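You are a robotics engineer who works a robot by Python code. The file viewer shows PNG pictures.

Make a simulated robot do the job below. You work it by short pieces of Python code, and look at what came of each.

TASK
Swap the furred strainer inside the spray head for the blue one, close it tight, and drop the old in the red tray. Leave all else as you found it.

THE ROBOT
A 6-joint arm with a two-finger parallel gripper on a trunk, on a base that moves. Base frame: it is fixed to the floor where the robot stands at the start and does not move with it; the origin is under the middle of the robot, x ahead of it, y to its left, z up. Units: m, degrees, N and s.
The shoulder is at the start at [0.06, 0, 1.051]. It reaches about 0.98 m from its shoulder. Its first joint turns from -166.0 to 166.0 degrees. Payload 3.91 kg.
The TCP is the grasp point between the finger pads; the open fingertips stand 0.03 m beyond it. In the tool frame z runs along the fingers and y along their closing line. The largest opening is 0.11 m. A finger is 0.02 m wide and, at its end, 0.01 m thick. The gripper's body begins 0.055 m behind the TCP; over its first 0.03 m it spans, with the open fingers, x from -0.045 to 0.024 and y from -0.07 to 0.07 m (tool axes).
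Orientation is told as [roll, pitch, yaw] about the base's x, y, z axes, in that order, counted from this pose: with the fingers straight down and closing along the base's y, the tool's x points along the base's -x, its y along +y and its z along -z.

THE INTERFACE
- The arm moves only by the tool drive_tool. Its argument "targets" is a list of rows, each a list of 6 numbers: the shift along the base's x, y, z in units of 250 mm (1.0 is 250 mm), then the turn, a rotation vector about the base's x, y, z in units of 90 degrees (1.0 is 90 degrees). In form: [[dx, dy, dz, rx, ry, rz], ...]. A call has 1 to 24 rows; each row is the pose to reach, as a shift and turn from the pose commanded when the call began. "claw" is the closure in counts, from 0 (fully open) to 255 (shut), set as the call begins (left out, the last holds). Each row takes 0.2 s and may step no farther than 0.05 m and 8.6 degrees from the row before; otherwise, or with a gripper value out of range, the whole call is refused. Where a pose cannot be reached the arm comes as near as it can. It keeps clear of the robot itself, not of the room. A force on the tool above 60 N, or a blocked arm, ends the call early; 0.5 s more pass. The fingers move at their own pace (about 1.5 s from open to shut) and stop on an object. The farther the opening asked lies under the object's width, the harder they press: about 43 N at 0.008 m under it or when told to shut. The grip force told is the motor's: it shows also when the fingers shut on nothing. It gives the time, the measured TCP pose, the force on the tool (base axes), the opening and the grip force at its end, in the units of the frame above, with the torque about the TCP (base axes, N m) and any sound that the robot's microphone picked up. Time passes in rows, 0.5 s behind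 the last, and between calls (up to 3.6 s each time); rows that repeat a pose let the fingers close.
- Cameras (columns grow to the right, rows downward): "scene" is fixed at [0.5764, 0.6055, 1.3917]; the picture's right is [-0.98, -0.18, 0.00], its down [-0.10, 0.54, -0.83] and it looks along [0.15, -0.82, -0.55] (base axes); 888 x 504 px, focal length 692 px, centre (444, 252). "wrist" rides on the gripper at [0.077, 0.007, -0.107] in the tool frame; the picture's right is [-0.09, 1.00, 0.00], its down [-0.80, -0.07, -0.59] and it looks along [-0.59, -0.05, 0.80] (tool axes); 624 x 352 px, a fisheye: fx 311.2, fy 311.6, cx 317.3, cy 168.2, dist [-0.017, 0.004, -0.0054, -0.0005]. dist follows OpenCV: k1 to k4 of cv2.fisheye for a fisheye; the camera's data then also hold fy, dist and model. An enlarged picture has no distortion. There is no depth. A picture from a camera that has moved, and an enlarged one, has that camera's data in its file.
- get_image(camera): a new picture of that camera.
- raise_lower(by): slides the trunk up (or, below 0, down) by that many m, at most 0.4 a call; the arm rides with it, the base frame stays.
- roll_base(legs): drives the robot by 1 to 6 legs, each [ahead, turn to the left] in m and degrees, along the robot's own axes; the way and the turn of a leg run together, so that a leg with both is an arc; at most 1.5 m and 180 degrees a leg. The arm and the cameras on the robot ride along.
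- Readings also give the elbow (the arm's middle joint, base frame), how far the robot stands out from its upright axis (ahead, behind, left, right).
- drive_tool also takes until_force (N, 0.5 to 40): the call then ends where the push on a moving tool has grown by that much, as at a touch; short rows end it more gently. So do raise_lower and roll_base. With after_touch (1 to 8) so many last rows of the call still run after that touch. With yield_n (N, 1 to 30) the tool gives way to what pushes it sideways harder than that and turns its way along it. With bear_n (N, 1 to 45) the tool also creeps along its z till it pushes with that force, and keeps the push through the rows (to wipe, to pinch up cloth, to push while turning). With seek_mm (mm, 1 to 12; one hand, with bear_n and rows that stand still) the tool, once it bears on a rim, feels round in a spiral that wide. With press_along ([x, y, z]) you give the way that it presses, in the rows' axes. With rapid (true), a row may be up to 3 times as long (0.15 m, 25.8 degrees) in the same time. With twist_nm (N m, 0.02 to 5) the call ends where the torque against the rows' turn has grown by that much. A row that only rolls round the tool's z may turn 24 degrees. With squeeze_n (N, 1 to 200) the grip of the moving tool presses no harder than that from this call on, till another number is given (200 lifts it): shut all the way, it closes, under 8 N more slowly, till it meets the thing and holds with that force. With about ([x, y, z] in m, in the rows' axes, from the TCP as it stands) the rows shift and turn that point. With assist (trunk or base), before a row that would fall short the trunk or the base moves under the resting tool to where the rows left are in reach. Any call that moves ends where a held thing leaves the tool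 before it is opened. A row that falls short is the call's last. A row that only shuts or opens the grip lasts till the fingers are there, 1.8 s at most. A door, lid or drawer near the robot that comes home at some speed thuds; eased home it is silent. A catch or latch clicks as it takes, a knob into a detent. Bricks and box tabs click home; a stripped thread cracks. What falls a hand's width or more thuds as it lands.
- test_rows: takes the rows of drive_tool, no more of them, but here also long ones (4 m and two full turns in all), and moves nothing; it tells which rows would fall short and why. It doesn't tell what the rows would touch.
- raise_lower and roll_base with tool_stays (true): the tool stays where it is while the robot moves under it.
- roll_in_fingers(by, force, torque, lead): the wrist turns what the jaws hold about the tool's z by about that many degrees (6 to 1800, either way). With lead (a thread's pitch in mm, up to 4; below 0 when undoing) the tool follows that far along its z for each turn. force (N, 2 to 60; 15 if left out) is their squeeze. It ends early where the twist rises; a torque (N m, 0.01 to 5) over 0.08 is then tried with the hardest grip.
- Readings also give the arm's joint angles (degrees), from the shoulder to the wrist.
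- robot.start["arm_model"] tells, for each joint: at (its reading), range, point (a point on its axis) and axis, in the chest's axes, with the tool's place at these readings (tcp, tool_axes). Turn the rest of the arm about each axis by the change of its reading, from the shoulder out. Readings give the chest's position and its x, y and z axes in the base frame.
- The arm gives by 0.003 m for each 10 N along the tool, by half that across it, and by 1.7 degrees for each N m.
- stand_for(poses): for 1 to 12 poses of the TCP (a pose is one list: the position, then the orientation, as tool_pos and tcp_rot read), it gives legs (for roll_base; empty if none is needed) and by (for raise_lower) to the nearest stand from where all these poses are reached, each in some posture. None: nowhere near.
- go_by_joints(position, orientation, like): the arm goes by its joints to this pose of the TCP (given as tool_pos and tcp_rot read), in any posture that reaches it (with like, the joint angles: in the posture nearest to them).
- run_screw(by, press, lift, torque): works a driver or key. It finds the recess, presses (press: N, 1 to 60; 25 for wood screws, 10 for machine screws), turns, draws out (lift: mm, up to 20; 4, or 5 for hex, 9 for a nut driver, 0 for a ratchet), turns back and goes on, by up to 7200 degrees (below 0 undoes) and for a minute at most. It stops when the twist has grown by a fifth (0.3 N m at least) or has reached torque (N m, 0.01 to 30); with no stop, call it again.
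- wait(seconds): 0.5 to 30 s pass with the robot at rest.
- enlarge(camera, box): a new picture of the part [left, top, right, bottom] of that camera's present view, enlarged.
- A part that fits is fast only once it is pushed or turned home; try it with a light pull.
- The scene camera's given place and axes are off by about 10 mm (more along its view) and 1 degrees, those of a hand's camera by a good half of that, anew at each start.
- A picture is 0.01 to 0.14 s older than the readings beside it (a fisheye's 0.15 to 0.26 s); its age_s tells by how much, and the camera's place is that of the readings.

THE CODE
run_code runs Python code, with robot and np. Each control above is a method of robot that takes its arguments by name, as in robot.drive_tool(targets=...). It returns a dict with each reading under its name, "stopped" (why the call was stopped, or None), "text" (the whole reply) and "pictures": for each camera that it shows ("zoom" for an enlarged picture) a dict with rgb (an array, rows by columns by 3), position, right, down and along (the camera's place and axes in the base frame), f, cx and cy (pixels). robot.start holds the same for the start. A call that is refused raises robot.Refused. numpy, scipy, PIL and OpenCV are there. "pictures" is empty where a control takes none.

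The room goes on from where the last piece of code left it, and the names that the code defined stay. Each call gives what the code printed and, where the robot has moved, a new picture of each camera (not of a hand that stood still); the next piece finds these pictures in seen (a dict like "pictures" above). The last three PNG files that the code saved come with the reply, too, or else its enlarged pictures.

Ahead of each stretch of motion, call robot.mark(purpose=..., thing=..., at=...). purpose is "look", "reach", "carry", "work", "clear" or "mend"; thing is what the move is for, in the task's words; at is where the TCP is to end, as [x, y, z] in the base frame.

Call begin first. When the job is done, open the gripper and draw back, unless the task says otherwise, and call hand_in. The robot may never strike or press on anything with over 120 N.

Request:
begin()

```text
The code runs in /workdir/runs/start0.
t: 0.0
tool_pos: [0.3293, -0.3455, 1.0166]
tcp_rot: [0.0, -0.1, 0.0]
force: [-0.7, -0.7, -0.1]
wrist_torque: [-0.02, 0.02, 0.01]
opening: 0.1102
grasp_force: 0.1
joint angles: [52.0, 13.7, 0.0, 116.3, 0.0, 50.0, -52.0]
elbow: [0.142, -0.1058, 1.4299]
trunk travel left (down, up): [-0.476, 0.134]
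robot x, y, heading: [-0.0019, 0.0006, -0.1]
stands out: [0.388, 0.26, 0.263, 0.416]
chest position: [0.0015, 0.0002, 1.0506]
chest axes: [[1.0, 0.0, 0.0], [0.0, 1.0, 0.0], [0.0, 0.0, 1.0]]
at 0 s; pictures: scene, wrist
```

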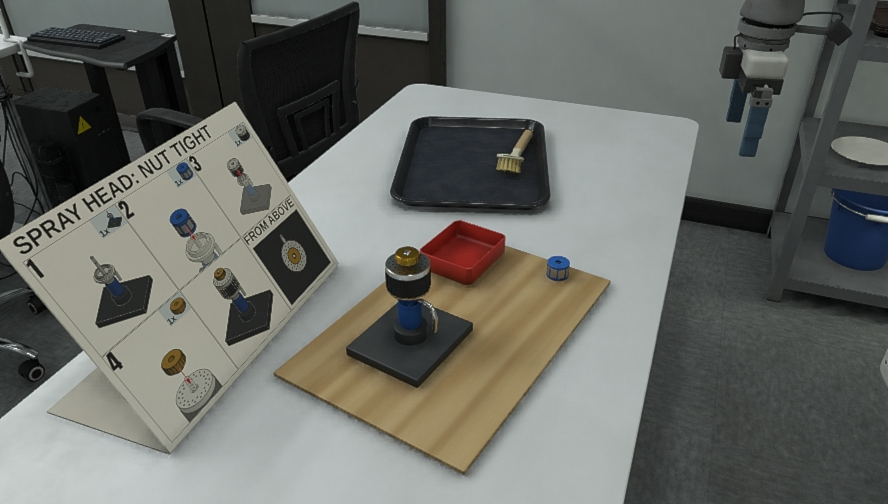

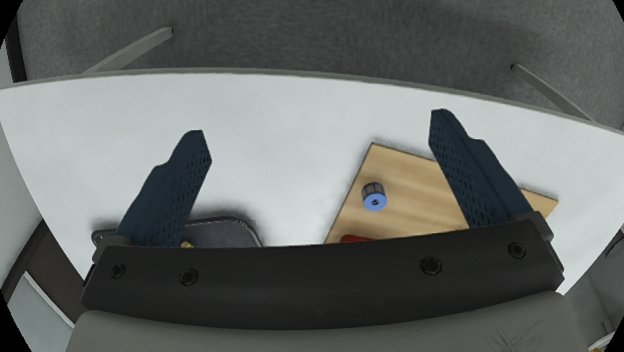

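```python
from PIL import Image
import json
print({k:(v if k!='pictures' else None) for k,v in robot.start.items()})
def sv(p,name):
    Image.fromarray(p['rgb']).save(name)
r=robot.enlarge(camera='scene',box=[0,90,350,460]); sv(r['pictures']['zoom'],'a.png')
print({k:v for k,v in r['pictures']['zoom'].items() if k!='rgb'}, r['pictures']['zoom']['rgb'].shape)
r=robot.enlarge(camera='scene',box=[335,230,495,390]); sv(r['pictures']['zoom'],'b.png')
r=robot.enlarge(camera='scene',box=[520,235,600,300]); sv(r['pictures']['zoom'],'c.png')
```

```text
{'stopped': None, 'text': 't: 0.0\ntool_pos: [0.3293, -0.3455, 1.0166]\ntcp_rot: [0.0, -0.1, 0.0]\nforce: [-0.7, -0.7, -0.1]\nwrist_torque: [-0.02, 0.02, 0.01]\nopening: 0.1102\ngrasp_force: 0.1\njoint angles: [52.0, 13.7, 0.0, 116.3, 0.0, 50.0, -52.0]\nelbow: [0.142, -0.1058, 1.4299]\ntrunk travel left (down, up): [-0.476, 0.134]\nrobot x, y, heading: [-0.0019, 0.0006, -0.1]\nstands out: [0.388, 0.26, 0.263, 0.416]\nchest position: [0.0015, 0.0002, 1.0506]\nchest axes: [[1.0, 0.0, 0.0], [0.0, 1.0, 0.0], [0.0, 0.0, 1.0]]', 't': 0.0, 'tool_pos': [0.3293, -0.3455, 1.0166], 'tcp_rot': [0.0, -0.1, 0.0], 'force': [-0.7, -0.7, -0.1], 'wrist_torque': [-0.02, 0.02, 0.01], 'opening': 0.1102, 'grasp_force': 0.1, 'joint angles': [52.0, 13.7, 0.0, 116.3, 0.0, 50.0, -52.0], 'elbow': [0.142, -0.1058, 1.4299], 'trunk travel left (down, up)': [-0.476, 0.134], 'robot x, y, heading': [-0.0019, 0.0006, -0.1], 'stands out': [0.388, 0.26, 0.263, 0.416], 'chest position': [0.0015, 0.0002, 1.0506], 'chest axes': [[1.0, 0.0, 0.0], [0.0, 1.0, 0.0], [0.0, 0.0, 1.0]], 'pictures': None, 'arm_model': {'at': [52.02, 13.7, 0.0, 116.31, 0.0, 49.98, -52.01], 'range': [[-164.0, 164.0], [-84.0, 118.0], [0.0, 0.0], [2.0, 147.0], [-164.0, 164.0], [-115.0, 115.0], [-172.0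, 172.0]], 'point': [[0.06, 0.0, -0.1598], [0.0599, 0.0, 0.0002], [0.0774, -0.0224, 0.1167], [0.1409, -0.1036, 0.3798], [0.2116, -0.1942, 0.3326], [0.3302, -0.3461, 0.1709], [0.3302, -0.3461, 0.1009]], 'axis': [[0.0, 0.0, -1.0], [0.7882, 0.6154, 0.0], [0.0, 0.0, 0.0], [0.7882, 0.6154, 0.0], [0.4714, -0.6036, -0.643], [0.7881, 0.6155, 0.0], [0.0, -0.0001, -1.0]], 'slides': [False, False, False, False, False, False, False], 'tcp': [0.3302, -0.3461, -0.0341], 'tool_axes': [[-1.0, 0.0, 0.0], [0.0, 1.0, -0.0001], [0.0, -0.0001, -1.0]]}}
{'position': array([0.5764, 0.6055, 1.3917]), 'right': array([-0.9843, -0.1766,  0.    ]), 'down': array([-0.0977,  0.5447, -0.8329]), 'along': array([ 0.1471, -0.8198, -0.5534]), 'f': 943.1, 'cx': 604.8, 'cy': 220.7, 'age_s': 0.115} (504, 888, 3)
at 0 s; pictures: a.png, b.png, c.png
```

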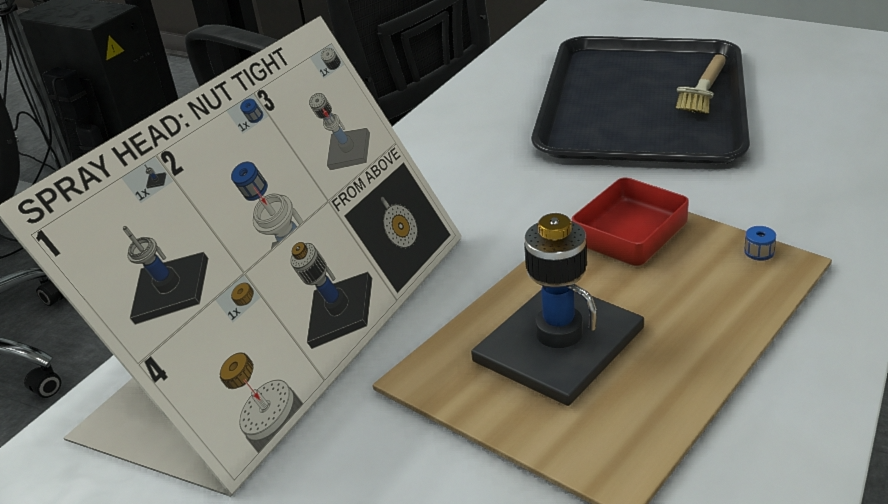

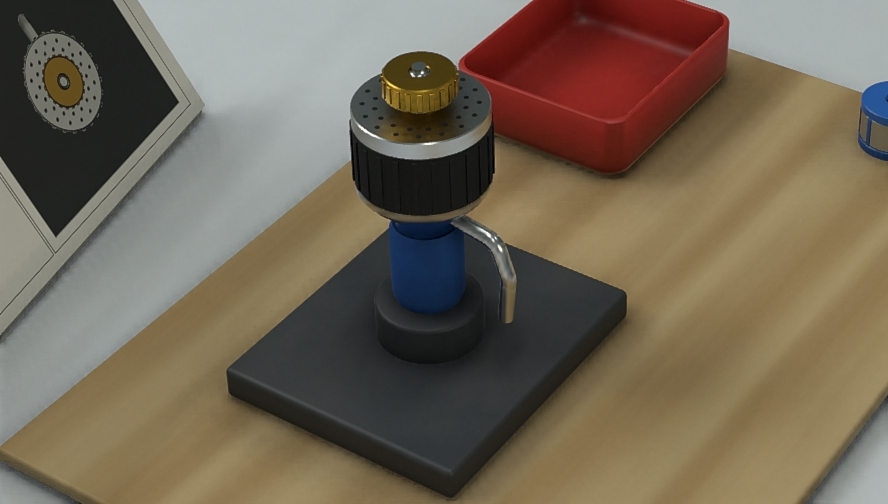

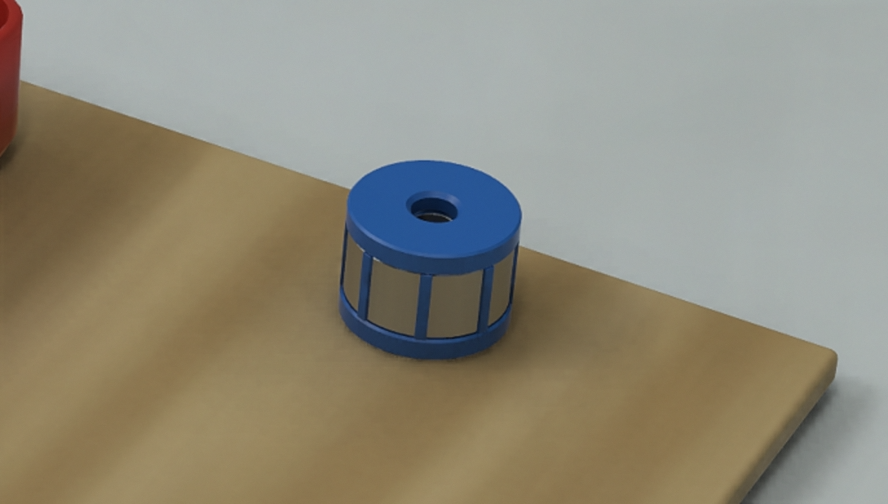

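```python
r=robot.enlarge(camera='scene',box=[70,185,230,335]); sv(r['pictures']['zoom'],'a.png')
r=robot.enlarge(camera='scene',box=[155,115,300,275]); sv(r['pictures']['zoom'],'b.png')
r=robot.enlarge(camera='scene',box=[140,255,300,430]); sv(r['pictures']['zoom'],'c.png')
```

```text
at 0 s; pictures: a.png, b.png, c.png
```

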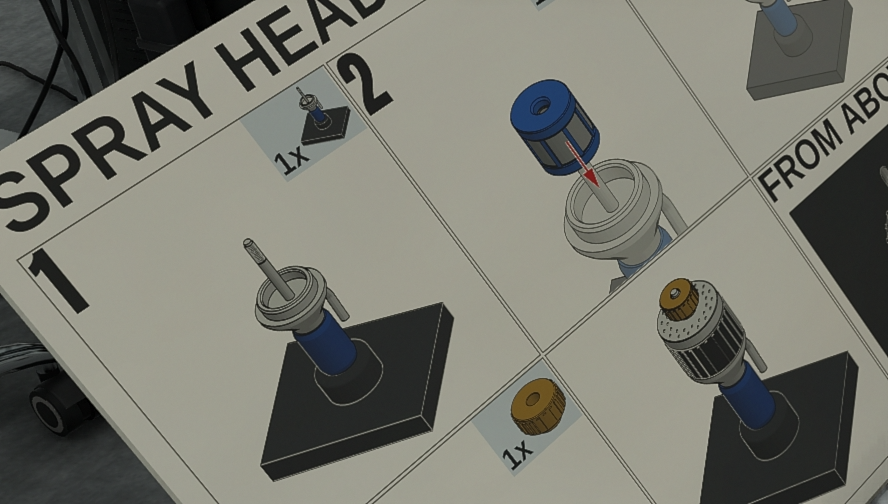

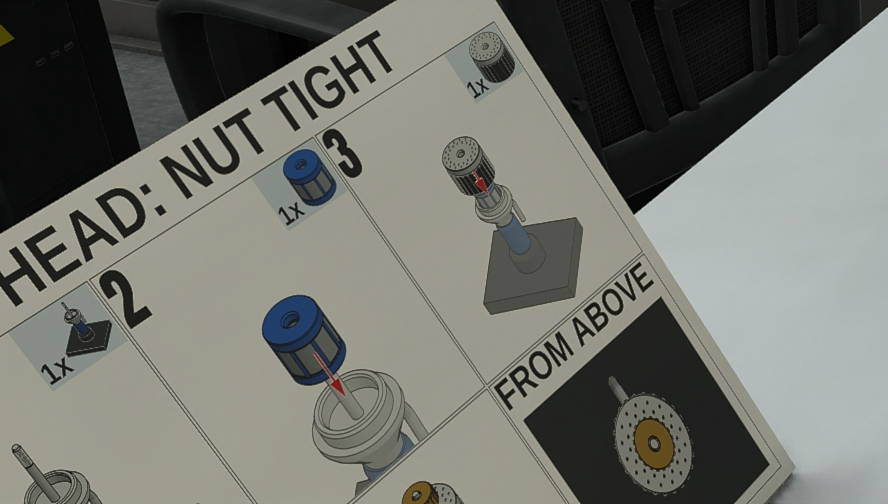

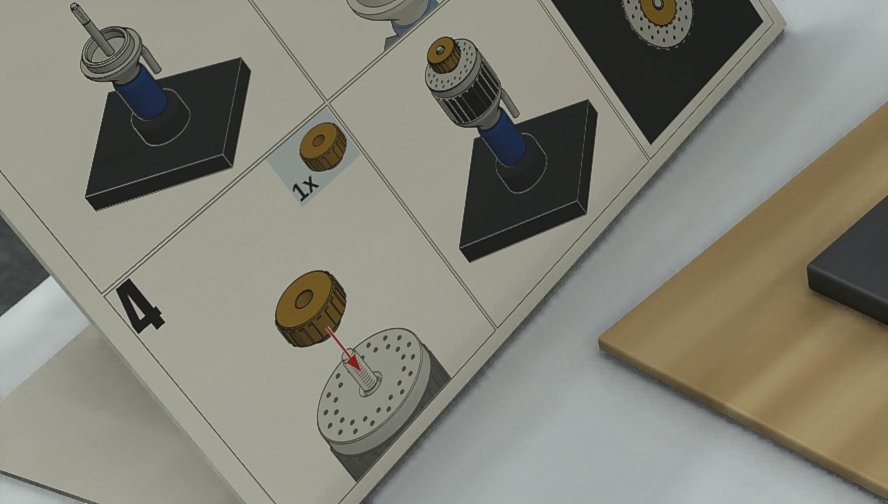

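```python
import cv2
from scipy.spatial.transform import Rotation as R
from scipy.optimize import least_squares
def meta(p): return {k:v for k,v in p.items() if k!='rgb'}
w0=robot.get_image(camera='wrist')['pictures']['wrist']; print(meta(w0))
s0=robot.get_image(camera='scene')['pictures']['scene']; print(meta(s0))
def zoom(cam,box,name=None):
    p=robot.enlarge(camera=cam,box=[int(b) for b in box])['pictures']['zoom']
    if name: sv(p,name)
    return p
wz1=zoom('wrist',[335,130,425,220],'a.png'); print(meta(wz1))
wz2=zoom('wrist',[510,170,590,230],'b.png'); print(meta(wz2))
sz1=zoom('scene',[368,238,448,318],'c.png'); print(meta(sz1))
```

```text
{'position': array([ 0.2536, -0.3382,  1.1241]), 'right': array([8.740e-02, 9.961e-01, 2.000e-04]), 'down': array([ 0.8011, -0.0704,  0.5943]), 'along': array([ 0.592 , -0.0518, -0.8042]), 'f': 311.2, 'cx': 317.3, 'cy': 168.2, 'fy': 311.6, 'dist': array([-0.017 ,  0.004 , -0.0054, -0.0005]), 'model': 'fisheye', 'age_s': 0.215}
{'position': array([0.5764, 0.6055, 1.3917]), 'right': array([-0.9843, -0.1766,  0.    ]), 'down': array([-0.0977,  0.5447, -0.8329]), 'along': array([ 0.1471, -0.8198, -0.5534]), 'f': 692.4, 'cx': 444.0, 'cy': 252.0, 'age_s': 0.115}
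{'position': array([ 0.2536, -0.3382,  1.1241]), 'right': array([8.740e-02, 9.961e-01, 2.000e-04]), 'down': array([ 0.8011, -0.0704,  0.5943]), 'along': array([ 0.592 , -0.0518, -0.8042]), 'f': 2024.2, 'cx': -115.0, 'cy': 264.4, 'age_s': 0.215}
{'position': array([ 0.2536, -0.3382,  1.1241]), 'right': array([8.740e-02, 9.961e-01, 2.000e-04]), 'down': array([ 0.8011, -0.0704,  0.5943]), 'along': array([ 0.592 , -0.0518, -0.8042]), 'f': 1153.4, 'cx': -828.7, 'cy': 143.6, 'age_s': 0.215}
{'position': array([0.5764, 0.6055, 1.3917]), 'right': array([-0.9843, -0.1766,  0.    ]), 'down': array([-0.0977,  0.5447, -0.8329]), 'along': array([ 0.1471, -0.8198, -0.5534]), 'f': 4361.9, 'cx': 670.8, 'cy': 88.2, 'age_s': 0.115}
at 0 s; pictures: a.png, b.png, c.png
```

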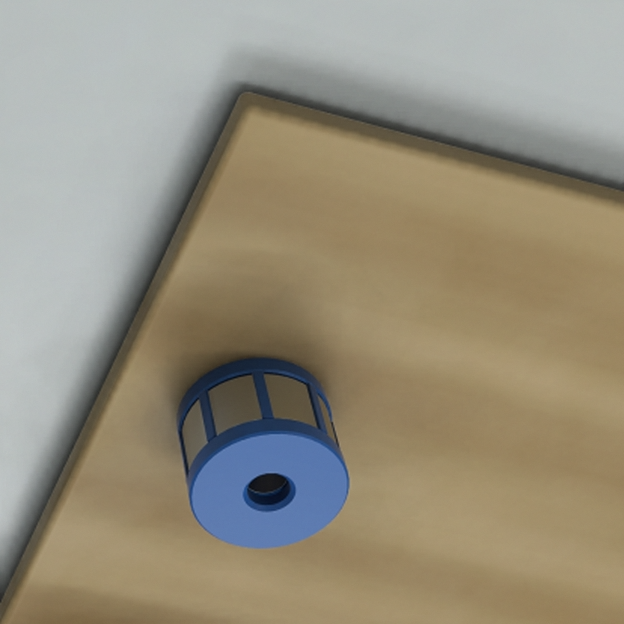

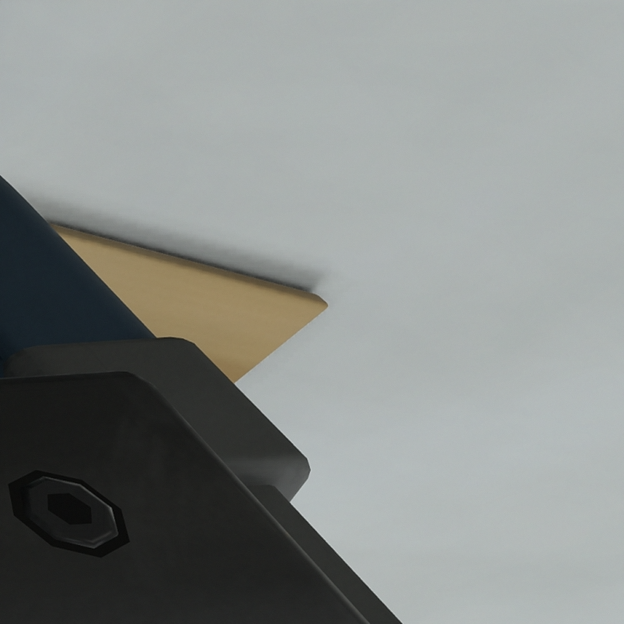

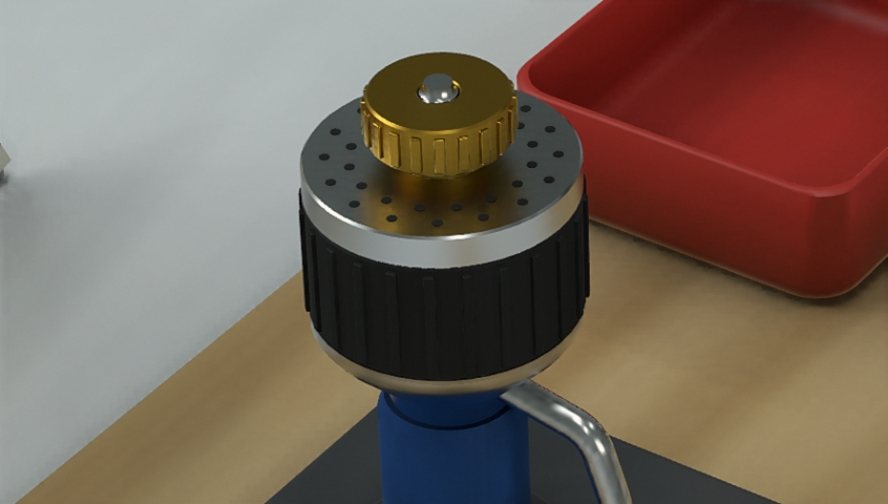

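```python
def ray(p,u,v):
    if p.get('model')=='fisheye':
        K=np.array([[p['f'],0,p['cx']],[0,p['fy'],p['cy']],[0,0,1.]])
        x,y=cv2.fisheye.undistortPoints(np.array([[[u,v]]],float),K,np.array(p['dist'],float))[0,0]
    else:
        x,y=(u-p['cx'])/p['f'],(v-p['cy'])/p['f']
    d=np.array(p['along'])+x*np.array(p['right'])+y*np.array(p['down'])
    return np.array(p['position'],float),d/np.linalg.norm(d)
def tri(*rays):
    A=np.zeros((3,3));b=np.zeros(3)
    for o,d in rays:
        M=np.eye(3)-np.outer(d,d);A+=M;b+=M@o
    x=np.linalg.solve(A,b)
    return x,[float(np.linalg.norm(np.cross(x-o,d))) for o,d in rays]
def onz(p,u,v,z):
    o,d=ray(p,u,v); return o+d*(z-o[2])/d[2]
def proj(p,X):
    d=np.array(X,float)-p['position']; x,y,z=d@p['right'],d@p['down'],d@p['along']
    if p.get('model')=='fisheye':
        r=np.hypot(x,y);th=np.arctan2(r,z);k=p['dist'];td=th*(1+k[0]*th**2+k[1]*th**4+k[2]*th**6+k[3]*th**8)
        return np.stack([p['cx']+p['f']*td*x/r,p['cy']+p['fy']*td*y/r],-1)
    return np.stack([p['cx']+p['f']*x/z,p['cy']+p['f']*y/z],-1)
np.set_printoptions(precision=4,suppress=True)
sz2=zoom('scene',[520,235,600,300])
sz3=zoom('scene',[425,440,505,490],'a.png')
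sz4=zoom('scene',[335,230,495,390])
print('blue top',tri(ray(sz2,434,207),ray(wz1,269.5,492)))
print('corner',tri(ray(sz2,838,353),ray(wz1,244,104)))
print('corner2',tri(ray(s0,464.5,471),ray(wz2,329,306)))
```

```text
blue top (array([ 0.5596, -0.2804,  0.7985]), [0.0020237291814945756, 0.0020237291814946])
corner (array([ 0.478 , -0.2836,  0.7706]), [0.0013945129697991423, 0.0013945129697990812])
corner2 (array([0.6398, 0.1154, 0.7761]), [0.0025716943577554106, 0.0025716943577555893])
at 0 s; pictures: a.png
```

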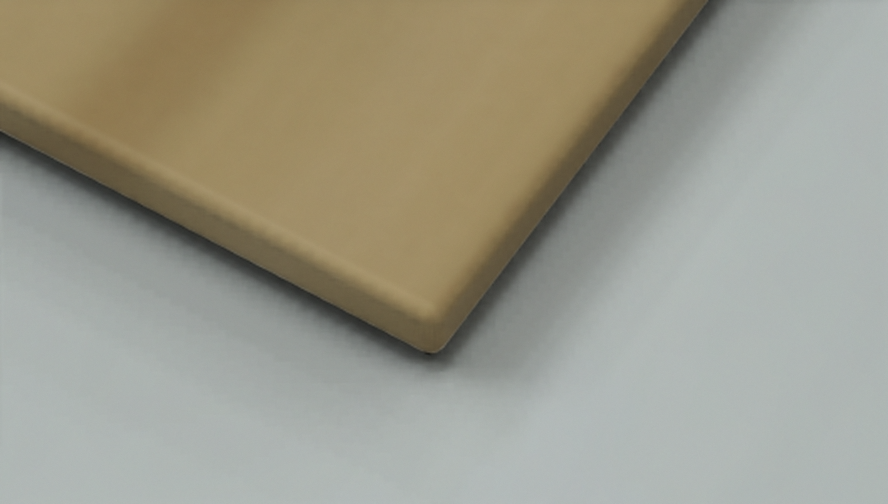

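```python
print('corner2',tri(ray(sz3,434,320),ray(wz2,329,306)))
zb=0.772
for nm,(u,v) in dict(L=(228,394),F=(452,498),Rr=(627,315)).items(): print(nm,onz(sz4,u,v,zb))
for z in (0.784,0.786):
    P=[onz(sz4,u,v,z) for u,v in [(227,371),(452,474),(628,291)]]
    print(z,P,(P[0]+P[2])/2)
c=(P[0]+P[2])/2
def onaxis(p,u,v,c):
    o,d=ray(p,u,v); t=((np.array(c[:2])-o[:2])@d[:2])/(d[:2]@d[:2]); return o+t*d
for nm,(u,v) in dict(nuttop=(439,92),captop=(441.5,160),stud=(438,80)).items(): 
    X=onaxis(sz1,u,v,c); print(nm,X,'mm/px',((X-sz1['position'])@sz1['along'])/sz1['f']*1000)
print('tray',[onz(s0,u,v,zb+0.035) for u,v in [(419,251),(458,220),(506,235),(469,268)]])
print('board',[onz(s0,u,v,zb) for u,v in [(274,374),(464.5,471),(610,281)]])
X=np.array([0.5596,-0.2804,0.7985]);print('blue dia',175*((X-sz2['position'])@sz2['along'])/sz2['f'],161*((X-wz1['position'])@wz1['along'])/wz1['f'])
print('card',[onz(s0,u,v,zb-0.008) for u,v in [(170,453),(338,264)]])
```

```text
corner2 (array([0.6402, 0.116 , 0.7756]), [0.002512341270612901, 0.002512341270612932])
L [ 0.8246 -0.0475  0.772 ]
F [ 0.7194 -0.0046  0.772 ]
Rr [ 0.6671 -0.1278  0.772 ]
0.784 [array([ 0.8243, -0.0484,  0.784 ]), array([ 0.7194, -0.0056,  0.784 ]), array([ 0.6672, -0.1297,  0.784 ])] [ 0.7458 -0.0891  0.784 ]
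0.786 [array([ 0.8235, -0.0463,  0.786 ]), array([ 0.7189, -0.0036,  0.786 ]), array([ 0.6669, -0.1273,  0.786 ])] [ 0.7452 -0.0868  0.786 ]
nuttop [ 0.7467 -0.0864  0.9183] mm/px 0.19584131965944135
captop [ 0.7467 -0.0864  0.9022] mm/px 0.19789265592520602
stud [ 0.7468 -0.0864  0.9211] mm/px 0.19548174824327477
tray [array([ 0.7699, -0.2566,  0.807 ]), array([ 0.726 , -0.3581,  0.807 ]), array([ 0.6437, -0.3259,  0.807 ]), array([ 0.688 , -0.2252,  0.807 ])]
board [array([0.9053, 0.0032, 0.772 ]), array([0.6424, 0.1103, 0.772 ]), array([ 0.4785, -0.2786,  0.772 ])]
blue dia 0.03429479808140076 0.03499697770971249
card [array([0.9776, 0.1384, 0.764 ]), array([ 0.9037, -0.2604,  0.764 ])]
at 0 s; pictures: none, as the robot has not moved
```

```python
sf0=zoom('scene',[700,60,800,165],'a.png')
wf0L=zoom('wrist',[140,110,240,210],'b.png')
wf0R=zoom('wrist',[405,95,505,195],'c.png')
print(robot.stand_for(poses=[[0.746,-0.086,0.90,0,0,0],[0.746,-0.086,1.02,0,0,0],[0.56,-0.28,0.81,0,0,0],[0.707,-0.29,0.83,0,0,0],[0.60,-0.1,0.81,0,0,0]]))
```

```text
{'stopped': None, 'text': 'legs: [[0.15, 0.0]]\nby: 0.0', 'legs': [[0.15, 0.0]], 'by': 0.0, 'pictures': {}}
at 0 s; pictures: scene, wrist, a.png, b.png, c.png
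```

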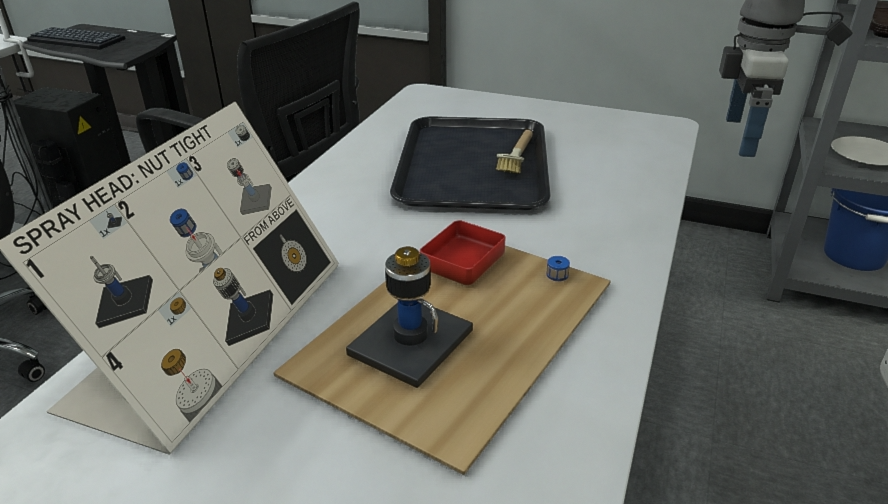

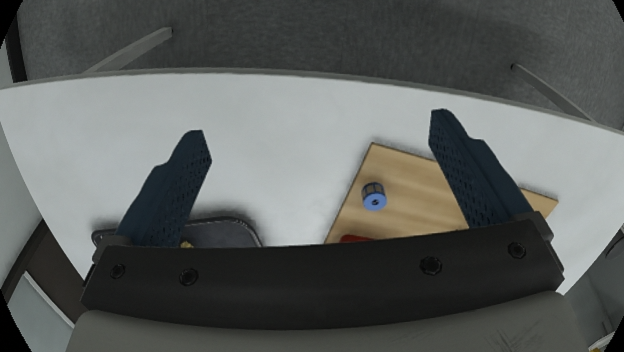

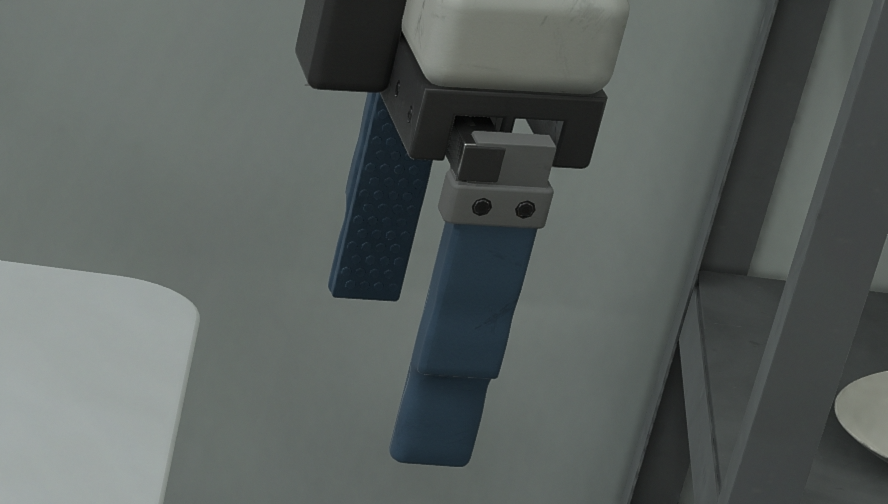

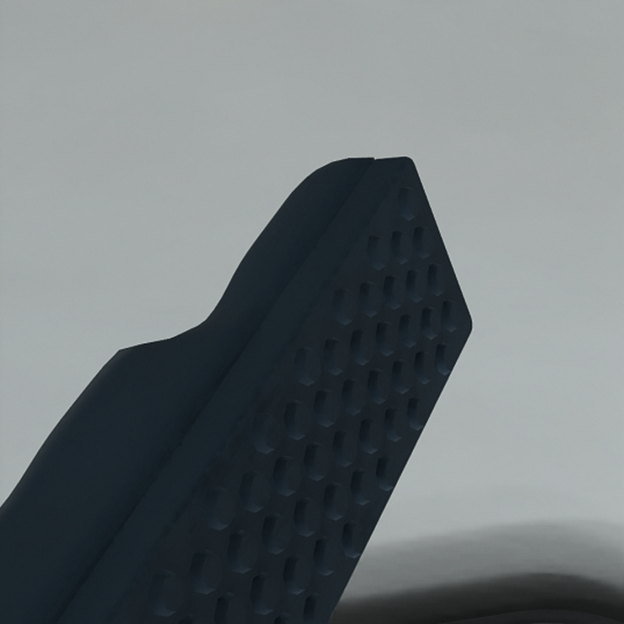

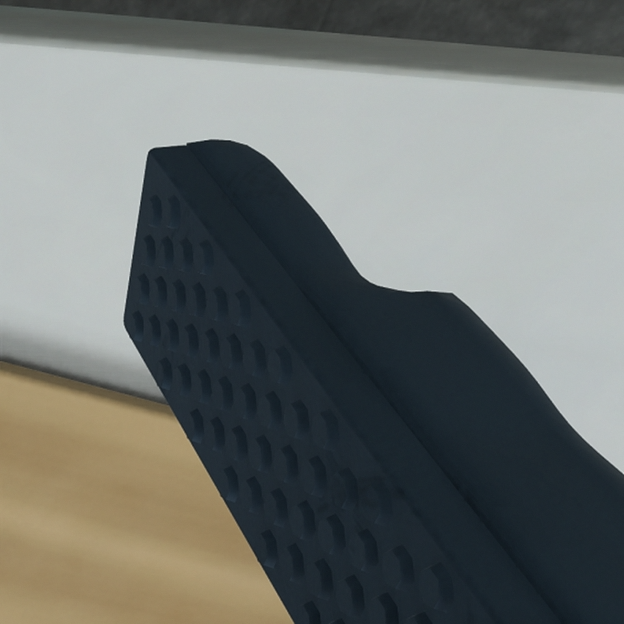

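```python
cmd=np.array([0.3302,-0.3461,1.0169]); cyaw=0.0
for P in [[0.746,-0.086,1.02],[0.746,-0.086,0.935],[0.746,-0.086,0.90],[0.707,-0.29,0.83],[0.707,-0.29,0.95],[0.56,-0.28,0.81]]:
    print(P,robot.test_rows(targets=[list((np.array(P)-cmd)/0.25)+[0,0,0]])['text'])
print([onz(s0,u,v,0.764) for u,v in [(698,122),(625,504)]])
T=np.array(robot.start['tool_pos'])
for p,s in ((wf0L,-1),(wf0R,1)):
    print([proj(p,cmd+[dx,s*0.055,-0.03]) for dx in(-0.01,0.01)])
print([proj(sf0,cmd+[dx,-0.055,-0.03]) for dx in(-0.01,0.01)])
```

```text
[0.746, -0.086, 1.02] every row is in reach
[0.746, -0.086, 0.935] every row is in reach
[0.746, -0.086, 0.9] every row is in reach
[0.707, -0.29, 0.83] every row is in reach
[0.707, -0.29, 0.95] every row is in reach
[0.56, -0.28, 0.81] every row is in reach
[array([ 0.2671, -0.9547,  0.764 ]), array([0.4696, 0.1162, 0.764 ])]
[array([440.3975, 118.061 ]), array([498.4611, 286.7481])]
[array([ 99.8554, 126.429 ]), array([ 76.652, 299.453])]
[array([387.7297, 310.1686]), array([319.1448, 305.5408])]
at 0 s; pictures: scene, wrist
```

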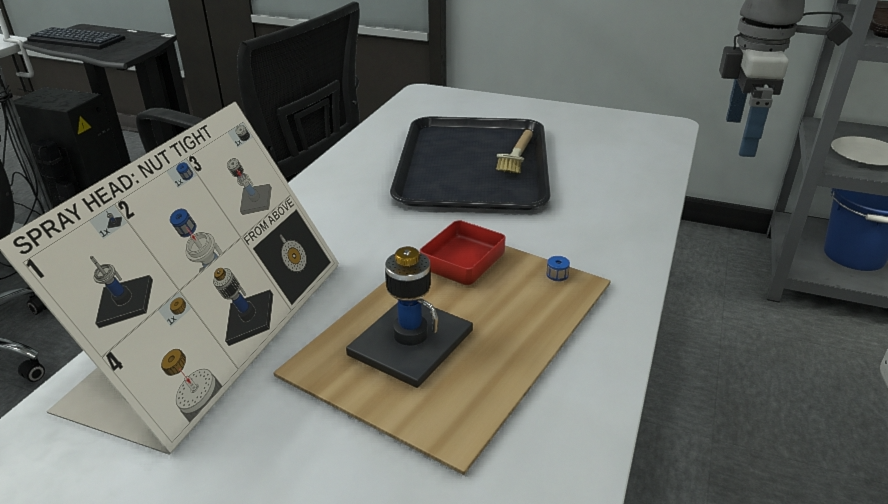

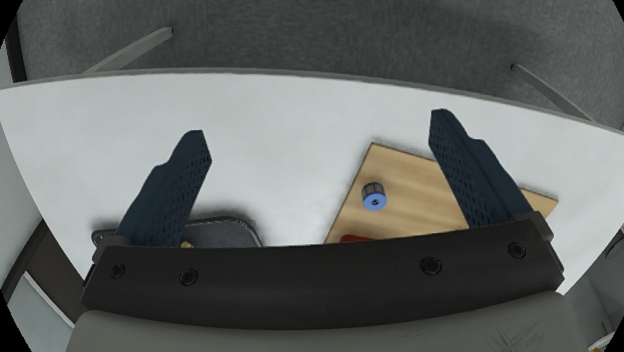

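```python
log=[]
def claw(mm): return int(round(np.clip(255*(1-mm/110.),0,255)))
def brief(r):
    print({k:r.get(k) for k in ('t','stopped','tool_pos','tcp_rot','force','wrist_torque','opening','grasp_force','joint angles')})
    known=('t:','tool_pos','tcp_rot','force:','wrist_torque','opening','grasp_force','joint angles','elbow','trunk travel','robot x','stands out','chest')
    for l in r['text'].split('\n'):
        if not l.startswith(known): print('  >>',l)
def path(pts,rad=0.03):
    pts=[np.array(p,float) for p in pts]; out=[pts[0]]
    for i in range(1,len(pts)-1):
        a,b,c=pts[i-1],pts[i],pts[i+1]
        ra=min(rad,np.linalg.norm(a-b)*0.5); rc=min(rad,np.linalg.norm(c-b)*0.5)
        p0=b+(a-b)/np.linalg.norm(a-b)*ra; p2=b+(c-b)/np.linalg.norm(c-b)*rc
        for t in np.linspace(0,1,12): out.append((1-t)**2*p0+2*t*(1-t)*b+t*t*p2)
    out.append(pts[-1]); return np.array(out)
def go(*wps,yaw=None,step=0.035,rad=0.03,hold=0,nmin=2,**kw):
    global cmd,cyaw,last
    P=path([cmd]+list(wps),rad); s=np.r_[0,np.cumsum(np.linalg.norm(np.diff(P,axis=0),axis=1))]
    dy=0 if yaw is None else yaw-cyaw
    n=int(min(24-hold,max(nmin,np.ceil(s[-1]*1.3/step),np.ceil(abs(dy)*1.3/8))))
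    t=np.arange(1,n+1)/n; e=0.5*t+0.5*(0.5-0.5*np.cos(np.pi*t))
    rows=[[float((np.interp(x*s[-1],s,P[:,k])-cmd[k])/0.25) for k in range(3)]+[0,0,float(dy*x/90)] for x in e]
    rows+= [rows[-1]]*hold
    r=robot.drive_tool(targets=rows,**kw)
    if r['stopped'] is None: cmd=P[-1].copy(); cyaw+=dy
    else: cmd=np.array(r['tool_pos']); cyaw=r['tcp_rot'][2]
    last=r; log.append((cmd.copy(),cyaw,r['tool_pos'],r['tcp_rot'])); print('cmd',cmd,cyaw); brief(r); return r
robot.mark(purpose='reach',thing='nut of the spray head',at=[0.746,-0.086,0.975])
r=go([0.70,-0.115,1.01],[0.746,-0.086,0.975],claw=claw(56),step=0.042)
```

```text
cmd [ 0.746 -0.086  0.975] 0.0
{'t': 3.7, 'stopped': None, 'tool_pos': [0.7438, -0.0849, 0.9747], 'tcp_rot': [-0.1, 0.0, 0.0], 'force': [-0.8, 0.9, -0.4], 'wrist_torque': [-0.02, 0.02, 0.01], 'opening': 0.0557, 'grasp_force': 0.1, 'joint angles': [7.0, 50.0, 0.0, 61.4, -0.1, 68.7, -7.0]}
  >> joints allow a turn about the tool's z of: [180.0, -160.0]
at 4 s; pictures: scene, wrist
```

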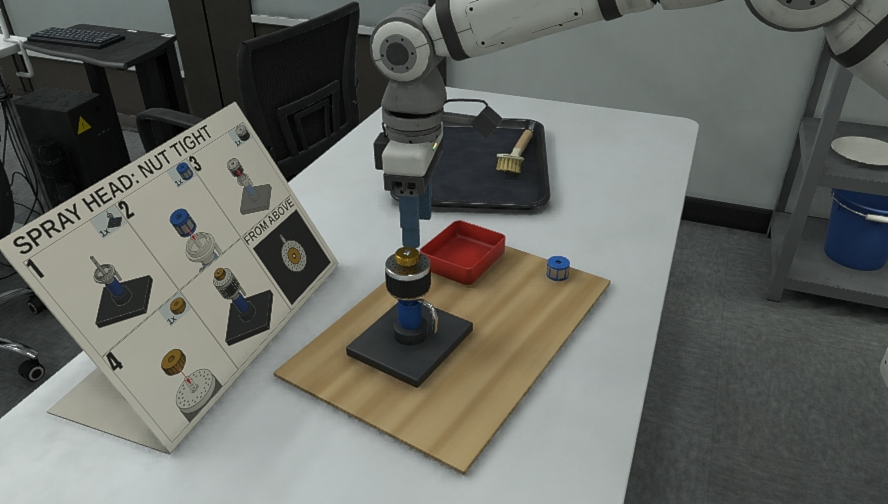

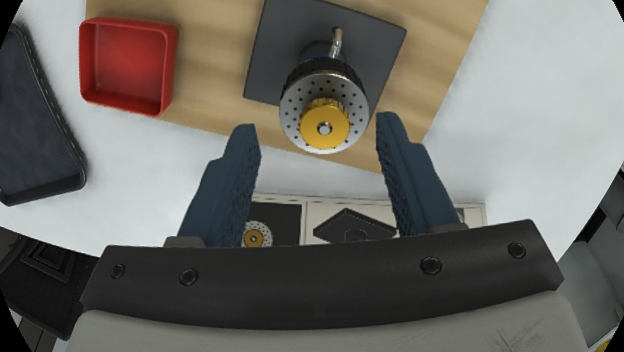

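```python
print(last['text'])
st1=last
w1=seen['wrist']; print(meta(w1))
w1z=zoom('wrist',[225,20,415,210],'a.png'); print(meta(w1z))
w1n=zoom('wrist',[272,60,376,164],'b.png')
s1z=zoom('scene',[365,195,455,305],'c.png')
```

```text
t: 3.7
tool_pos: [0.7438, -0.0849, 0.9747]
tcp_rot: [-0.1, 0.0, 0.0]
force: [-0.8, 0.9, -0.4]
wrist_torque: [-0.02, 0.02, 0.01]
opening: 0.0557
grasp_force: 0.1
joint angles: [7.0, 50.0, 0.0, 61.4, -0.1, 68.7, -7.0]
elbow: [0.3873, -0.0402, 1.2778]
joints allow a turn about the tool's z of: [180.0, -160.0]
trunk travel left (down, up): [-0.476, 0.134]
robot x, y, heading: [-0.0019, 0.0006, -0.1]
stands out: [0.789, 0.26, 0.263, 0.263]
chest position: [0.0016, 0.0002, 1.0506]
chest axes: [[1.0, 0.0, -0.0002], [0.0, 1.0, 0.0], [0.0002, 0.0, 1.0]]
{'position': array([ 0.6677, -0.0765,  1.0808]), 'right': array([ 0.0862,  0.9963, -0.0015]), 'down': array([ 0.8025, -0.0685,  0.5928]), 'along': array([ 0.5904, -0.0522, -0.8054]), 'f': 311.2, 'cx': 317.3, 'cy': 168.2, 'fy': 311.6, 'dist': array([-0.017 ,  0.004 , -0.0054, -0.0005]), 'model': 'fisheye', 'age_s': 0.202}
{'position': array([ 0.6677, -0.0765,  1.0808]), 'right': array([ 0.0862,  0.9963, -0.0015]), 'down': array([ 0.8025, -0.0685,  0.5928]), 'along': array([ 0.5904, -0.0522, -0.8054]), 'f': 905.2, 'cx': 302.3, 'cy': 492.2, 'age_s': 0.202}
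at 4 s; pictures: a.png, b.png, c.png
```

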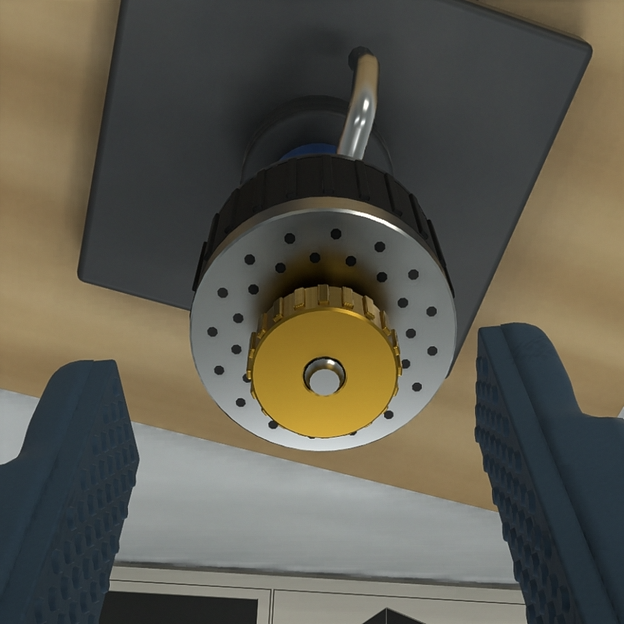

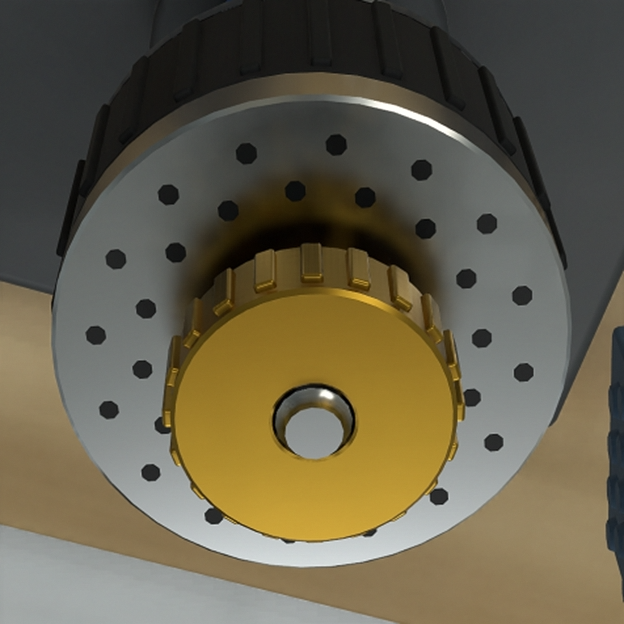

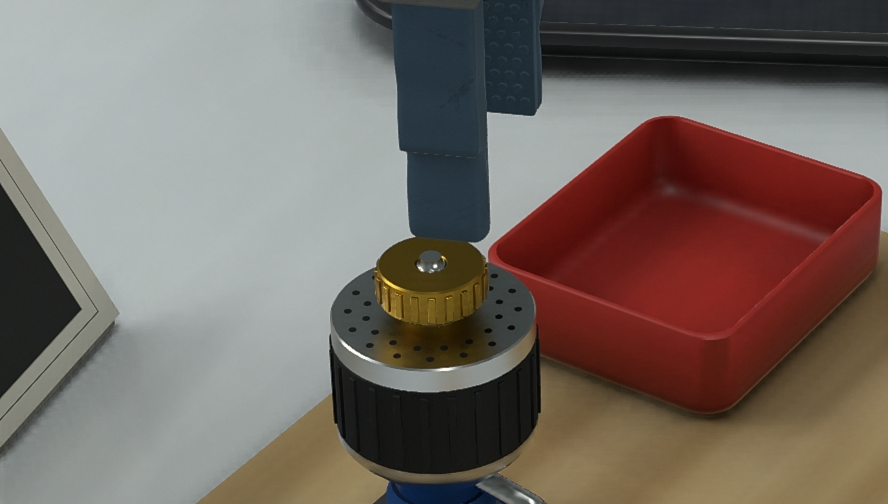

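```python
w1a=zoom('wrist',[215,105,285,175]); w1b=zoom('wrist',[355,100,425,170]); w1c=zoom('wrist',[370,5,430,65]); w1d=zoom('wrist',[70,5,190,125])
s1a=zoom('scene',[398,190,446,262]); s1b=zoom('scene',[383,244,433,282])
def grid(ps,name,cols=2):
    h=max(p['rgb'].shape[0] for p in ps); w=max(p['rgb'].shape[1] for p in ps)
    im=np.zeros((h*((len(ps)+cols-1)//cols),w*cols,3),np.uint8)
    for i,p in enumerate(ps):
        a=p['rgb']; im[(i//cols)*h:(i//cols)*h+a.shape[0],(i%cols)*w:(i%cols)*w+a.shape[1]]=a
    Image.fromarray(im).save(name)
grid([w1a,w1b,w1c,w1d],'a.png'); sv(s1a,'b.png'); sv(s1b,'c.png')
```

```text
at 4 s; pictures: a.png, b.png, c.png
```

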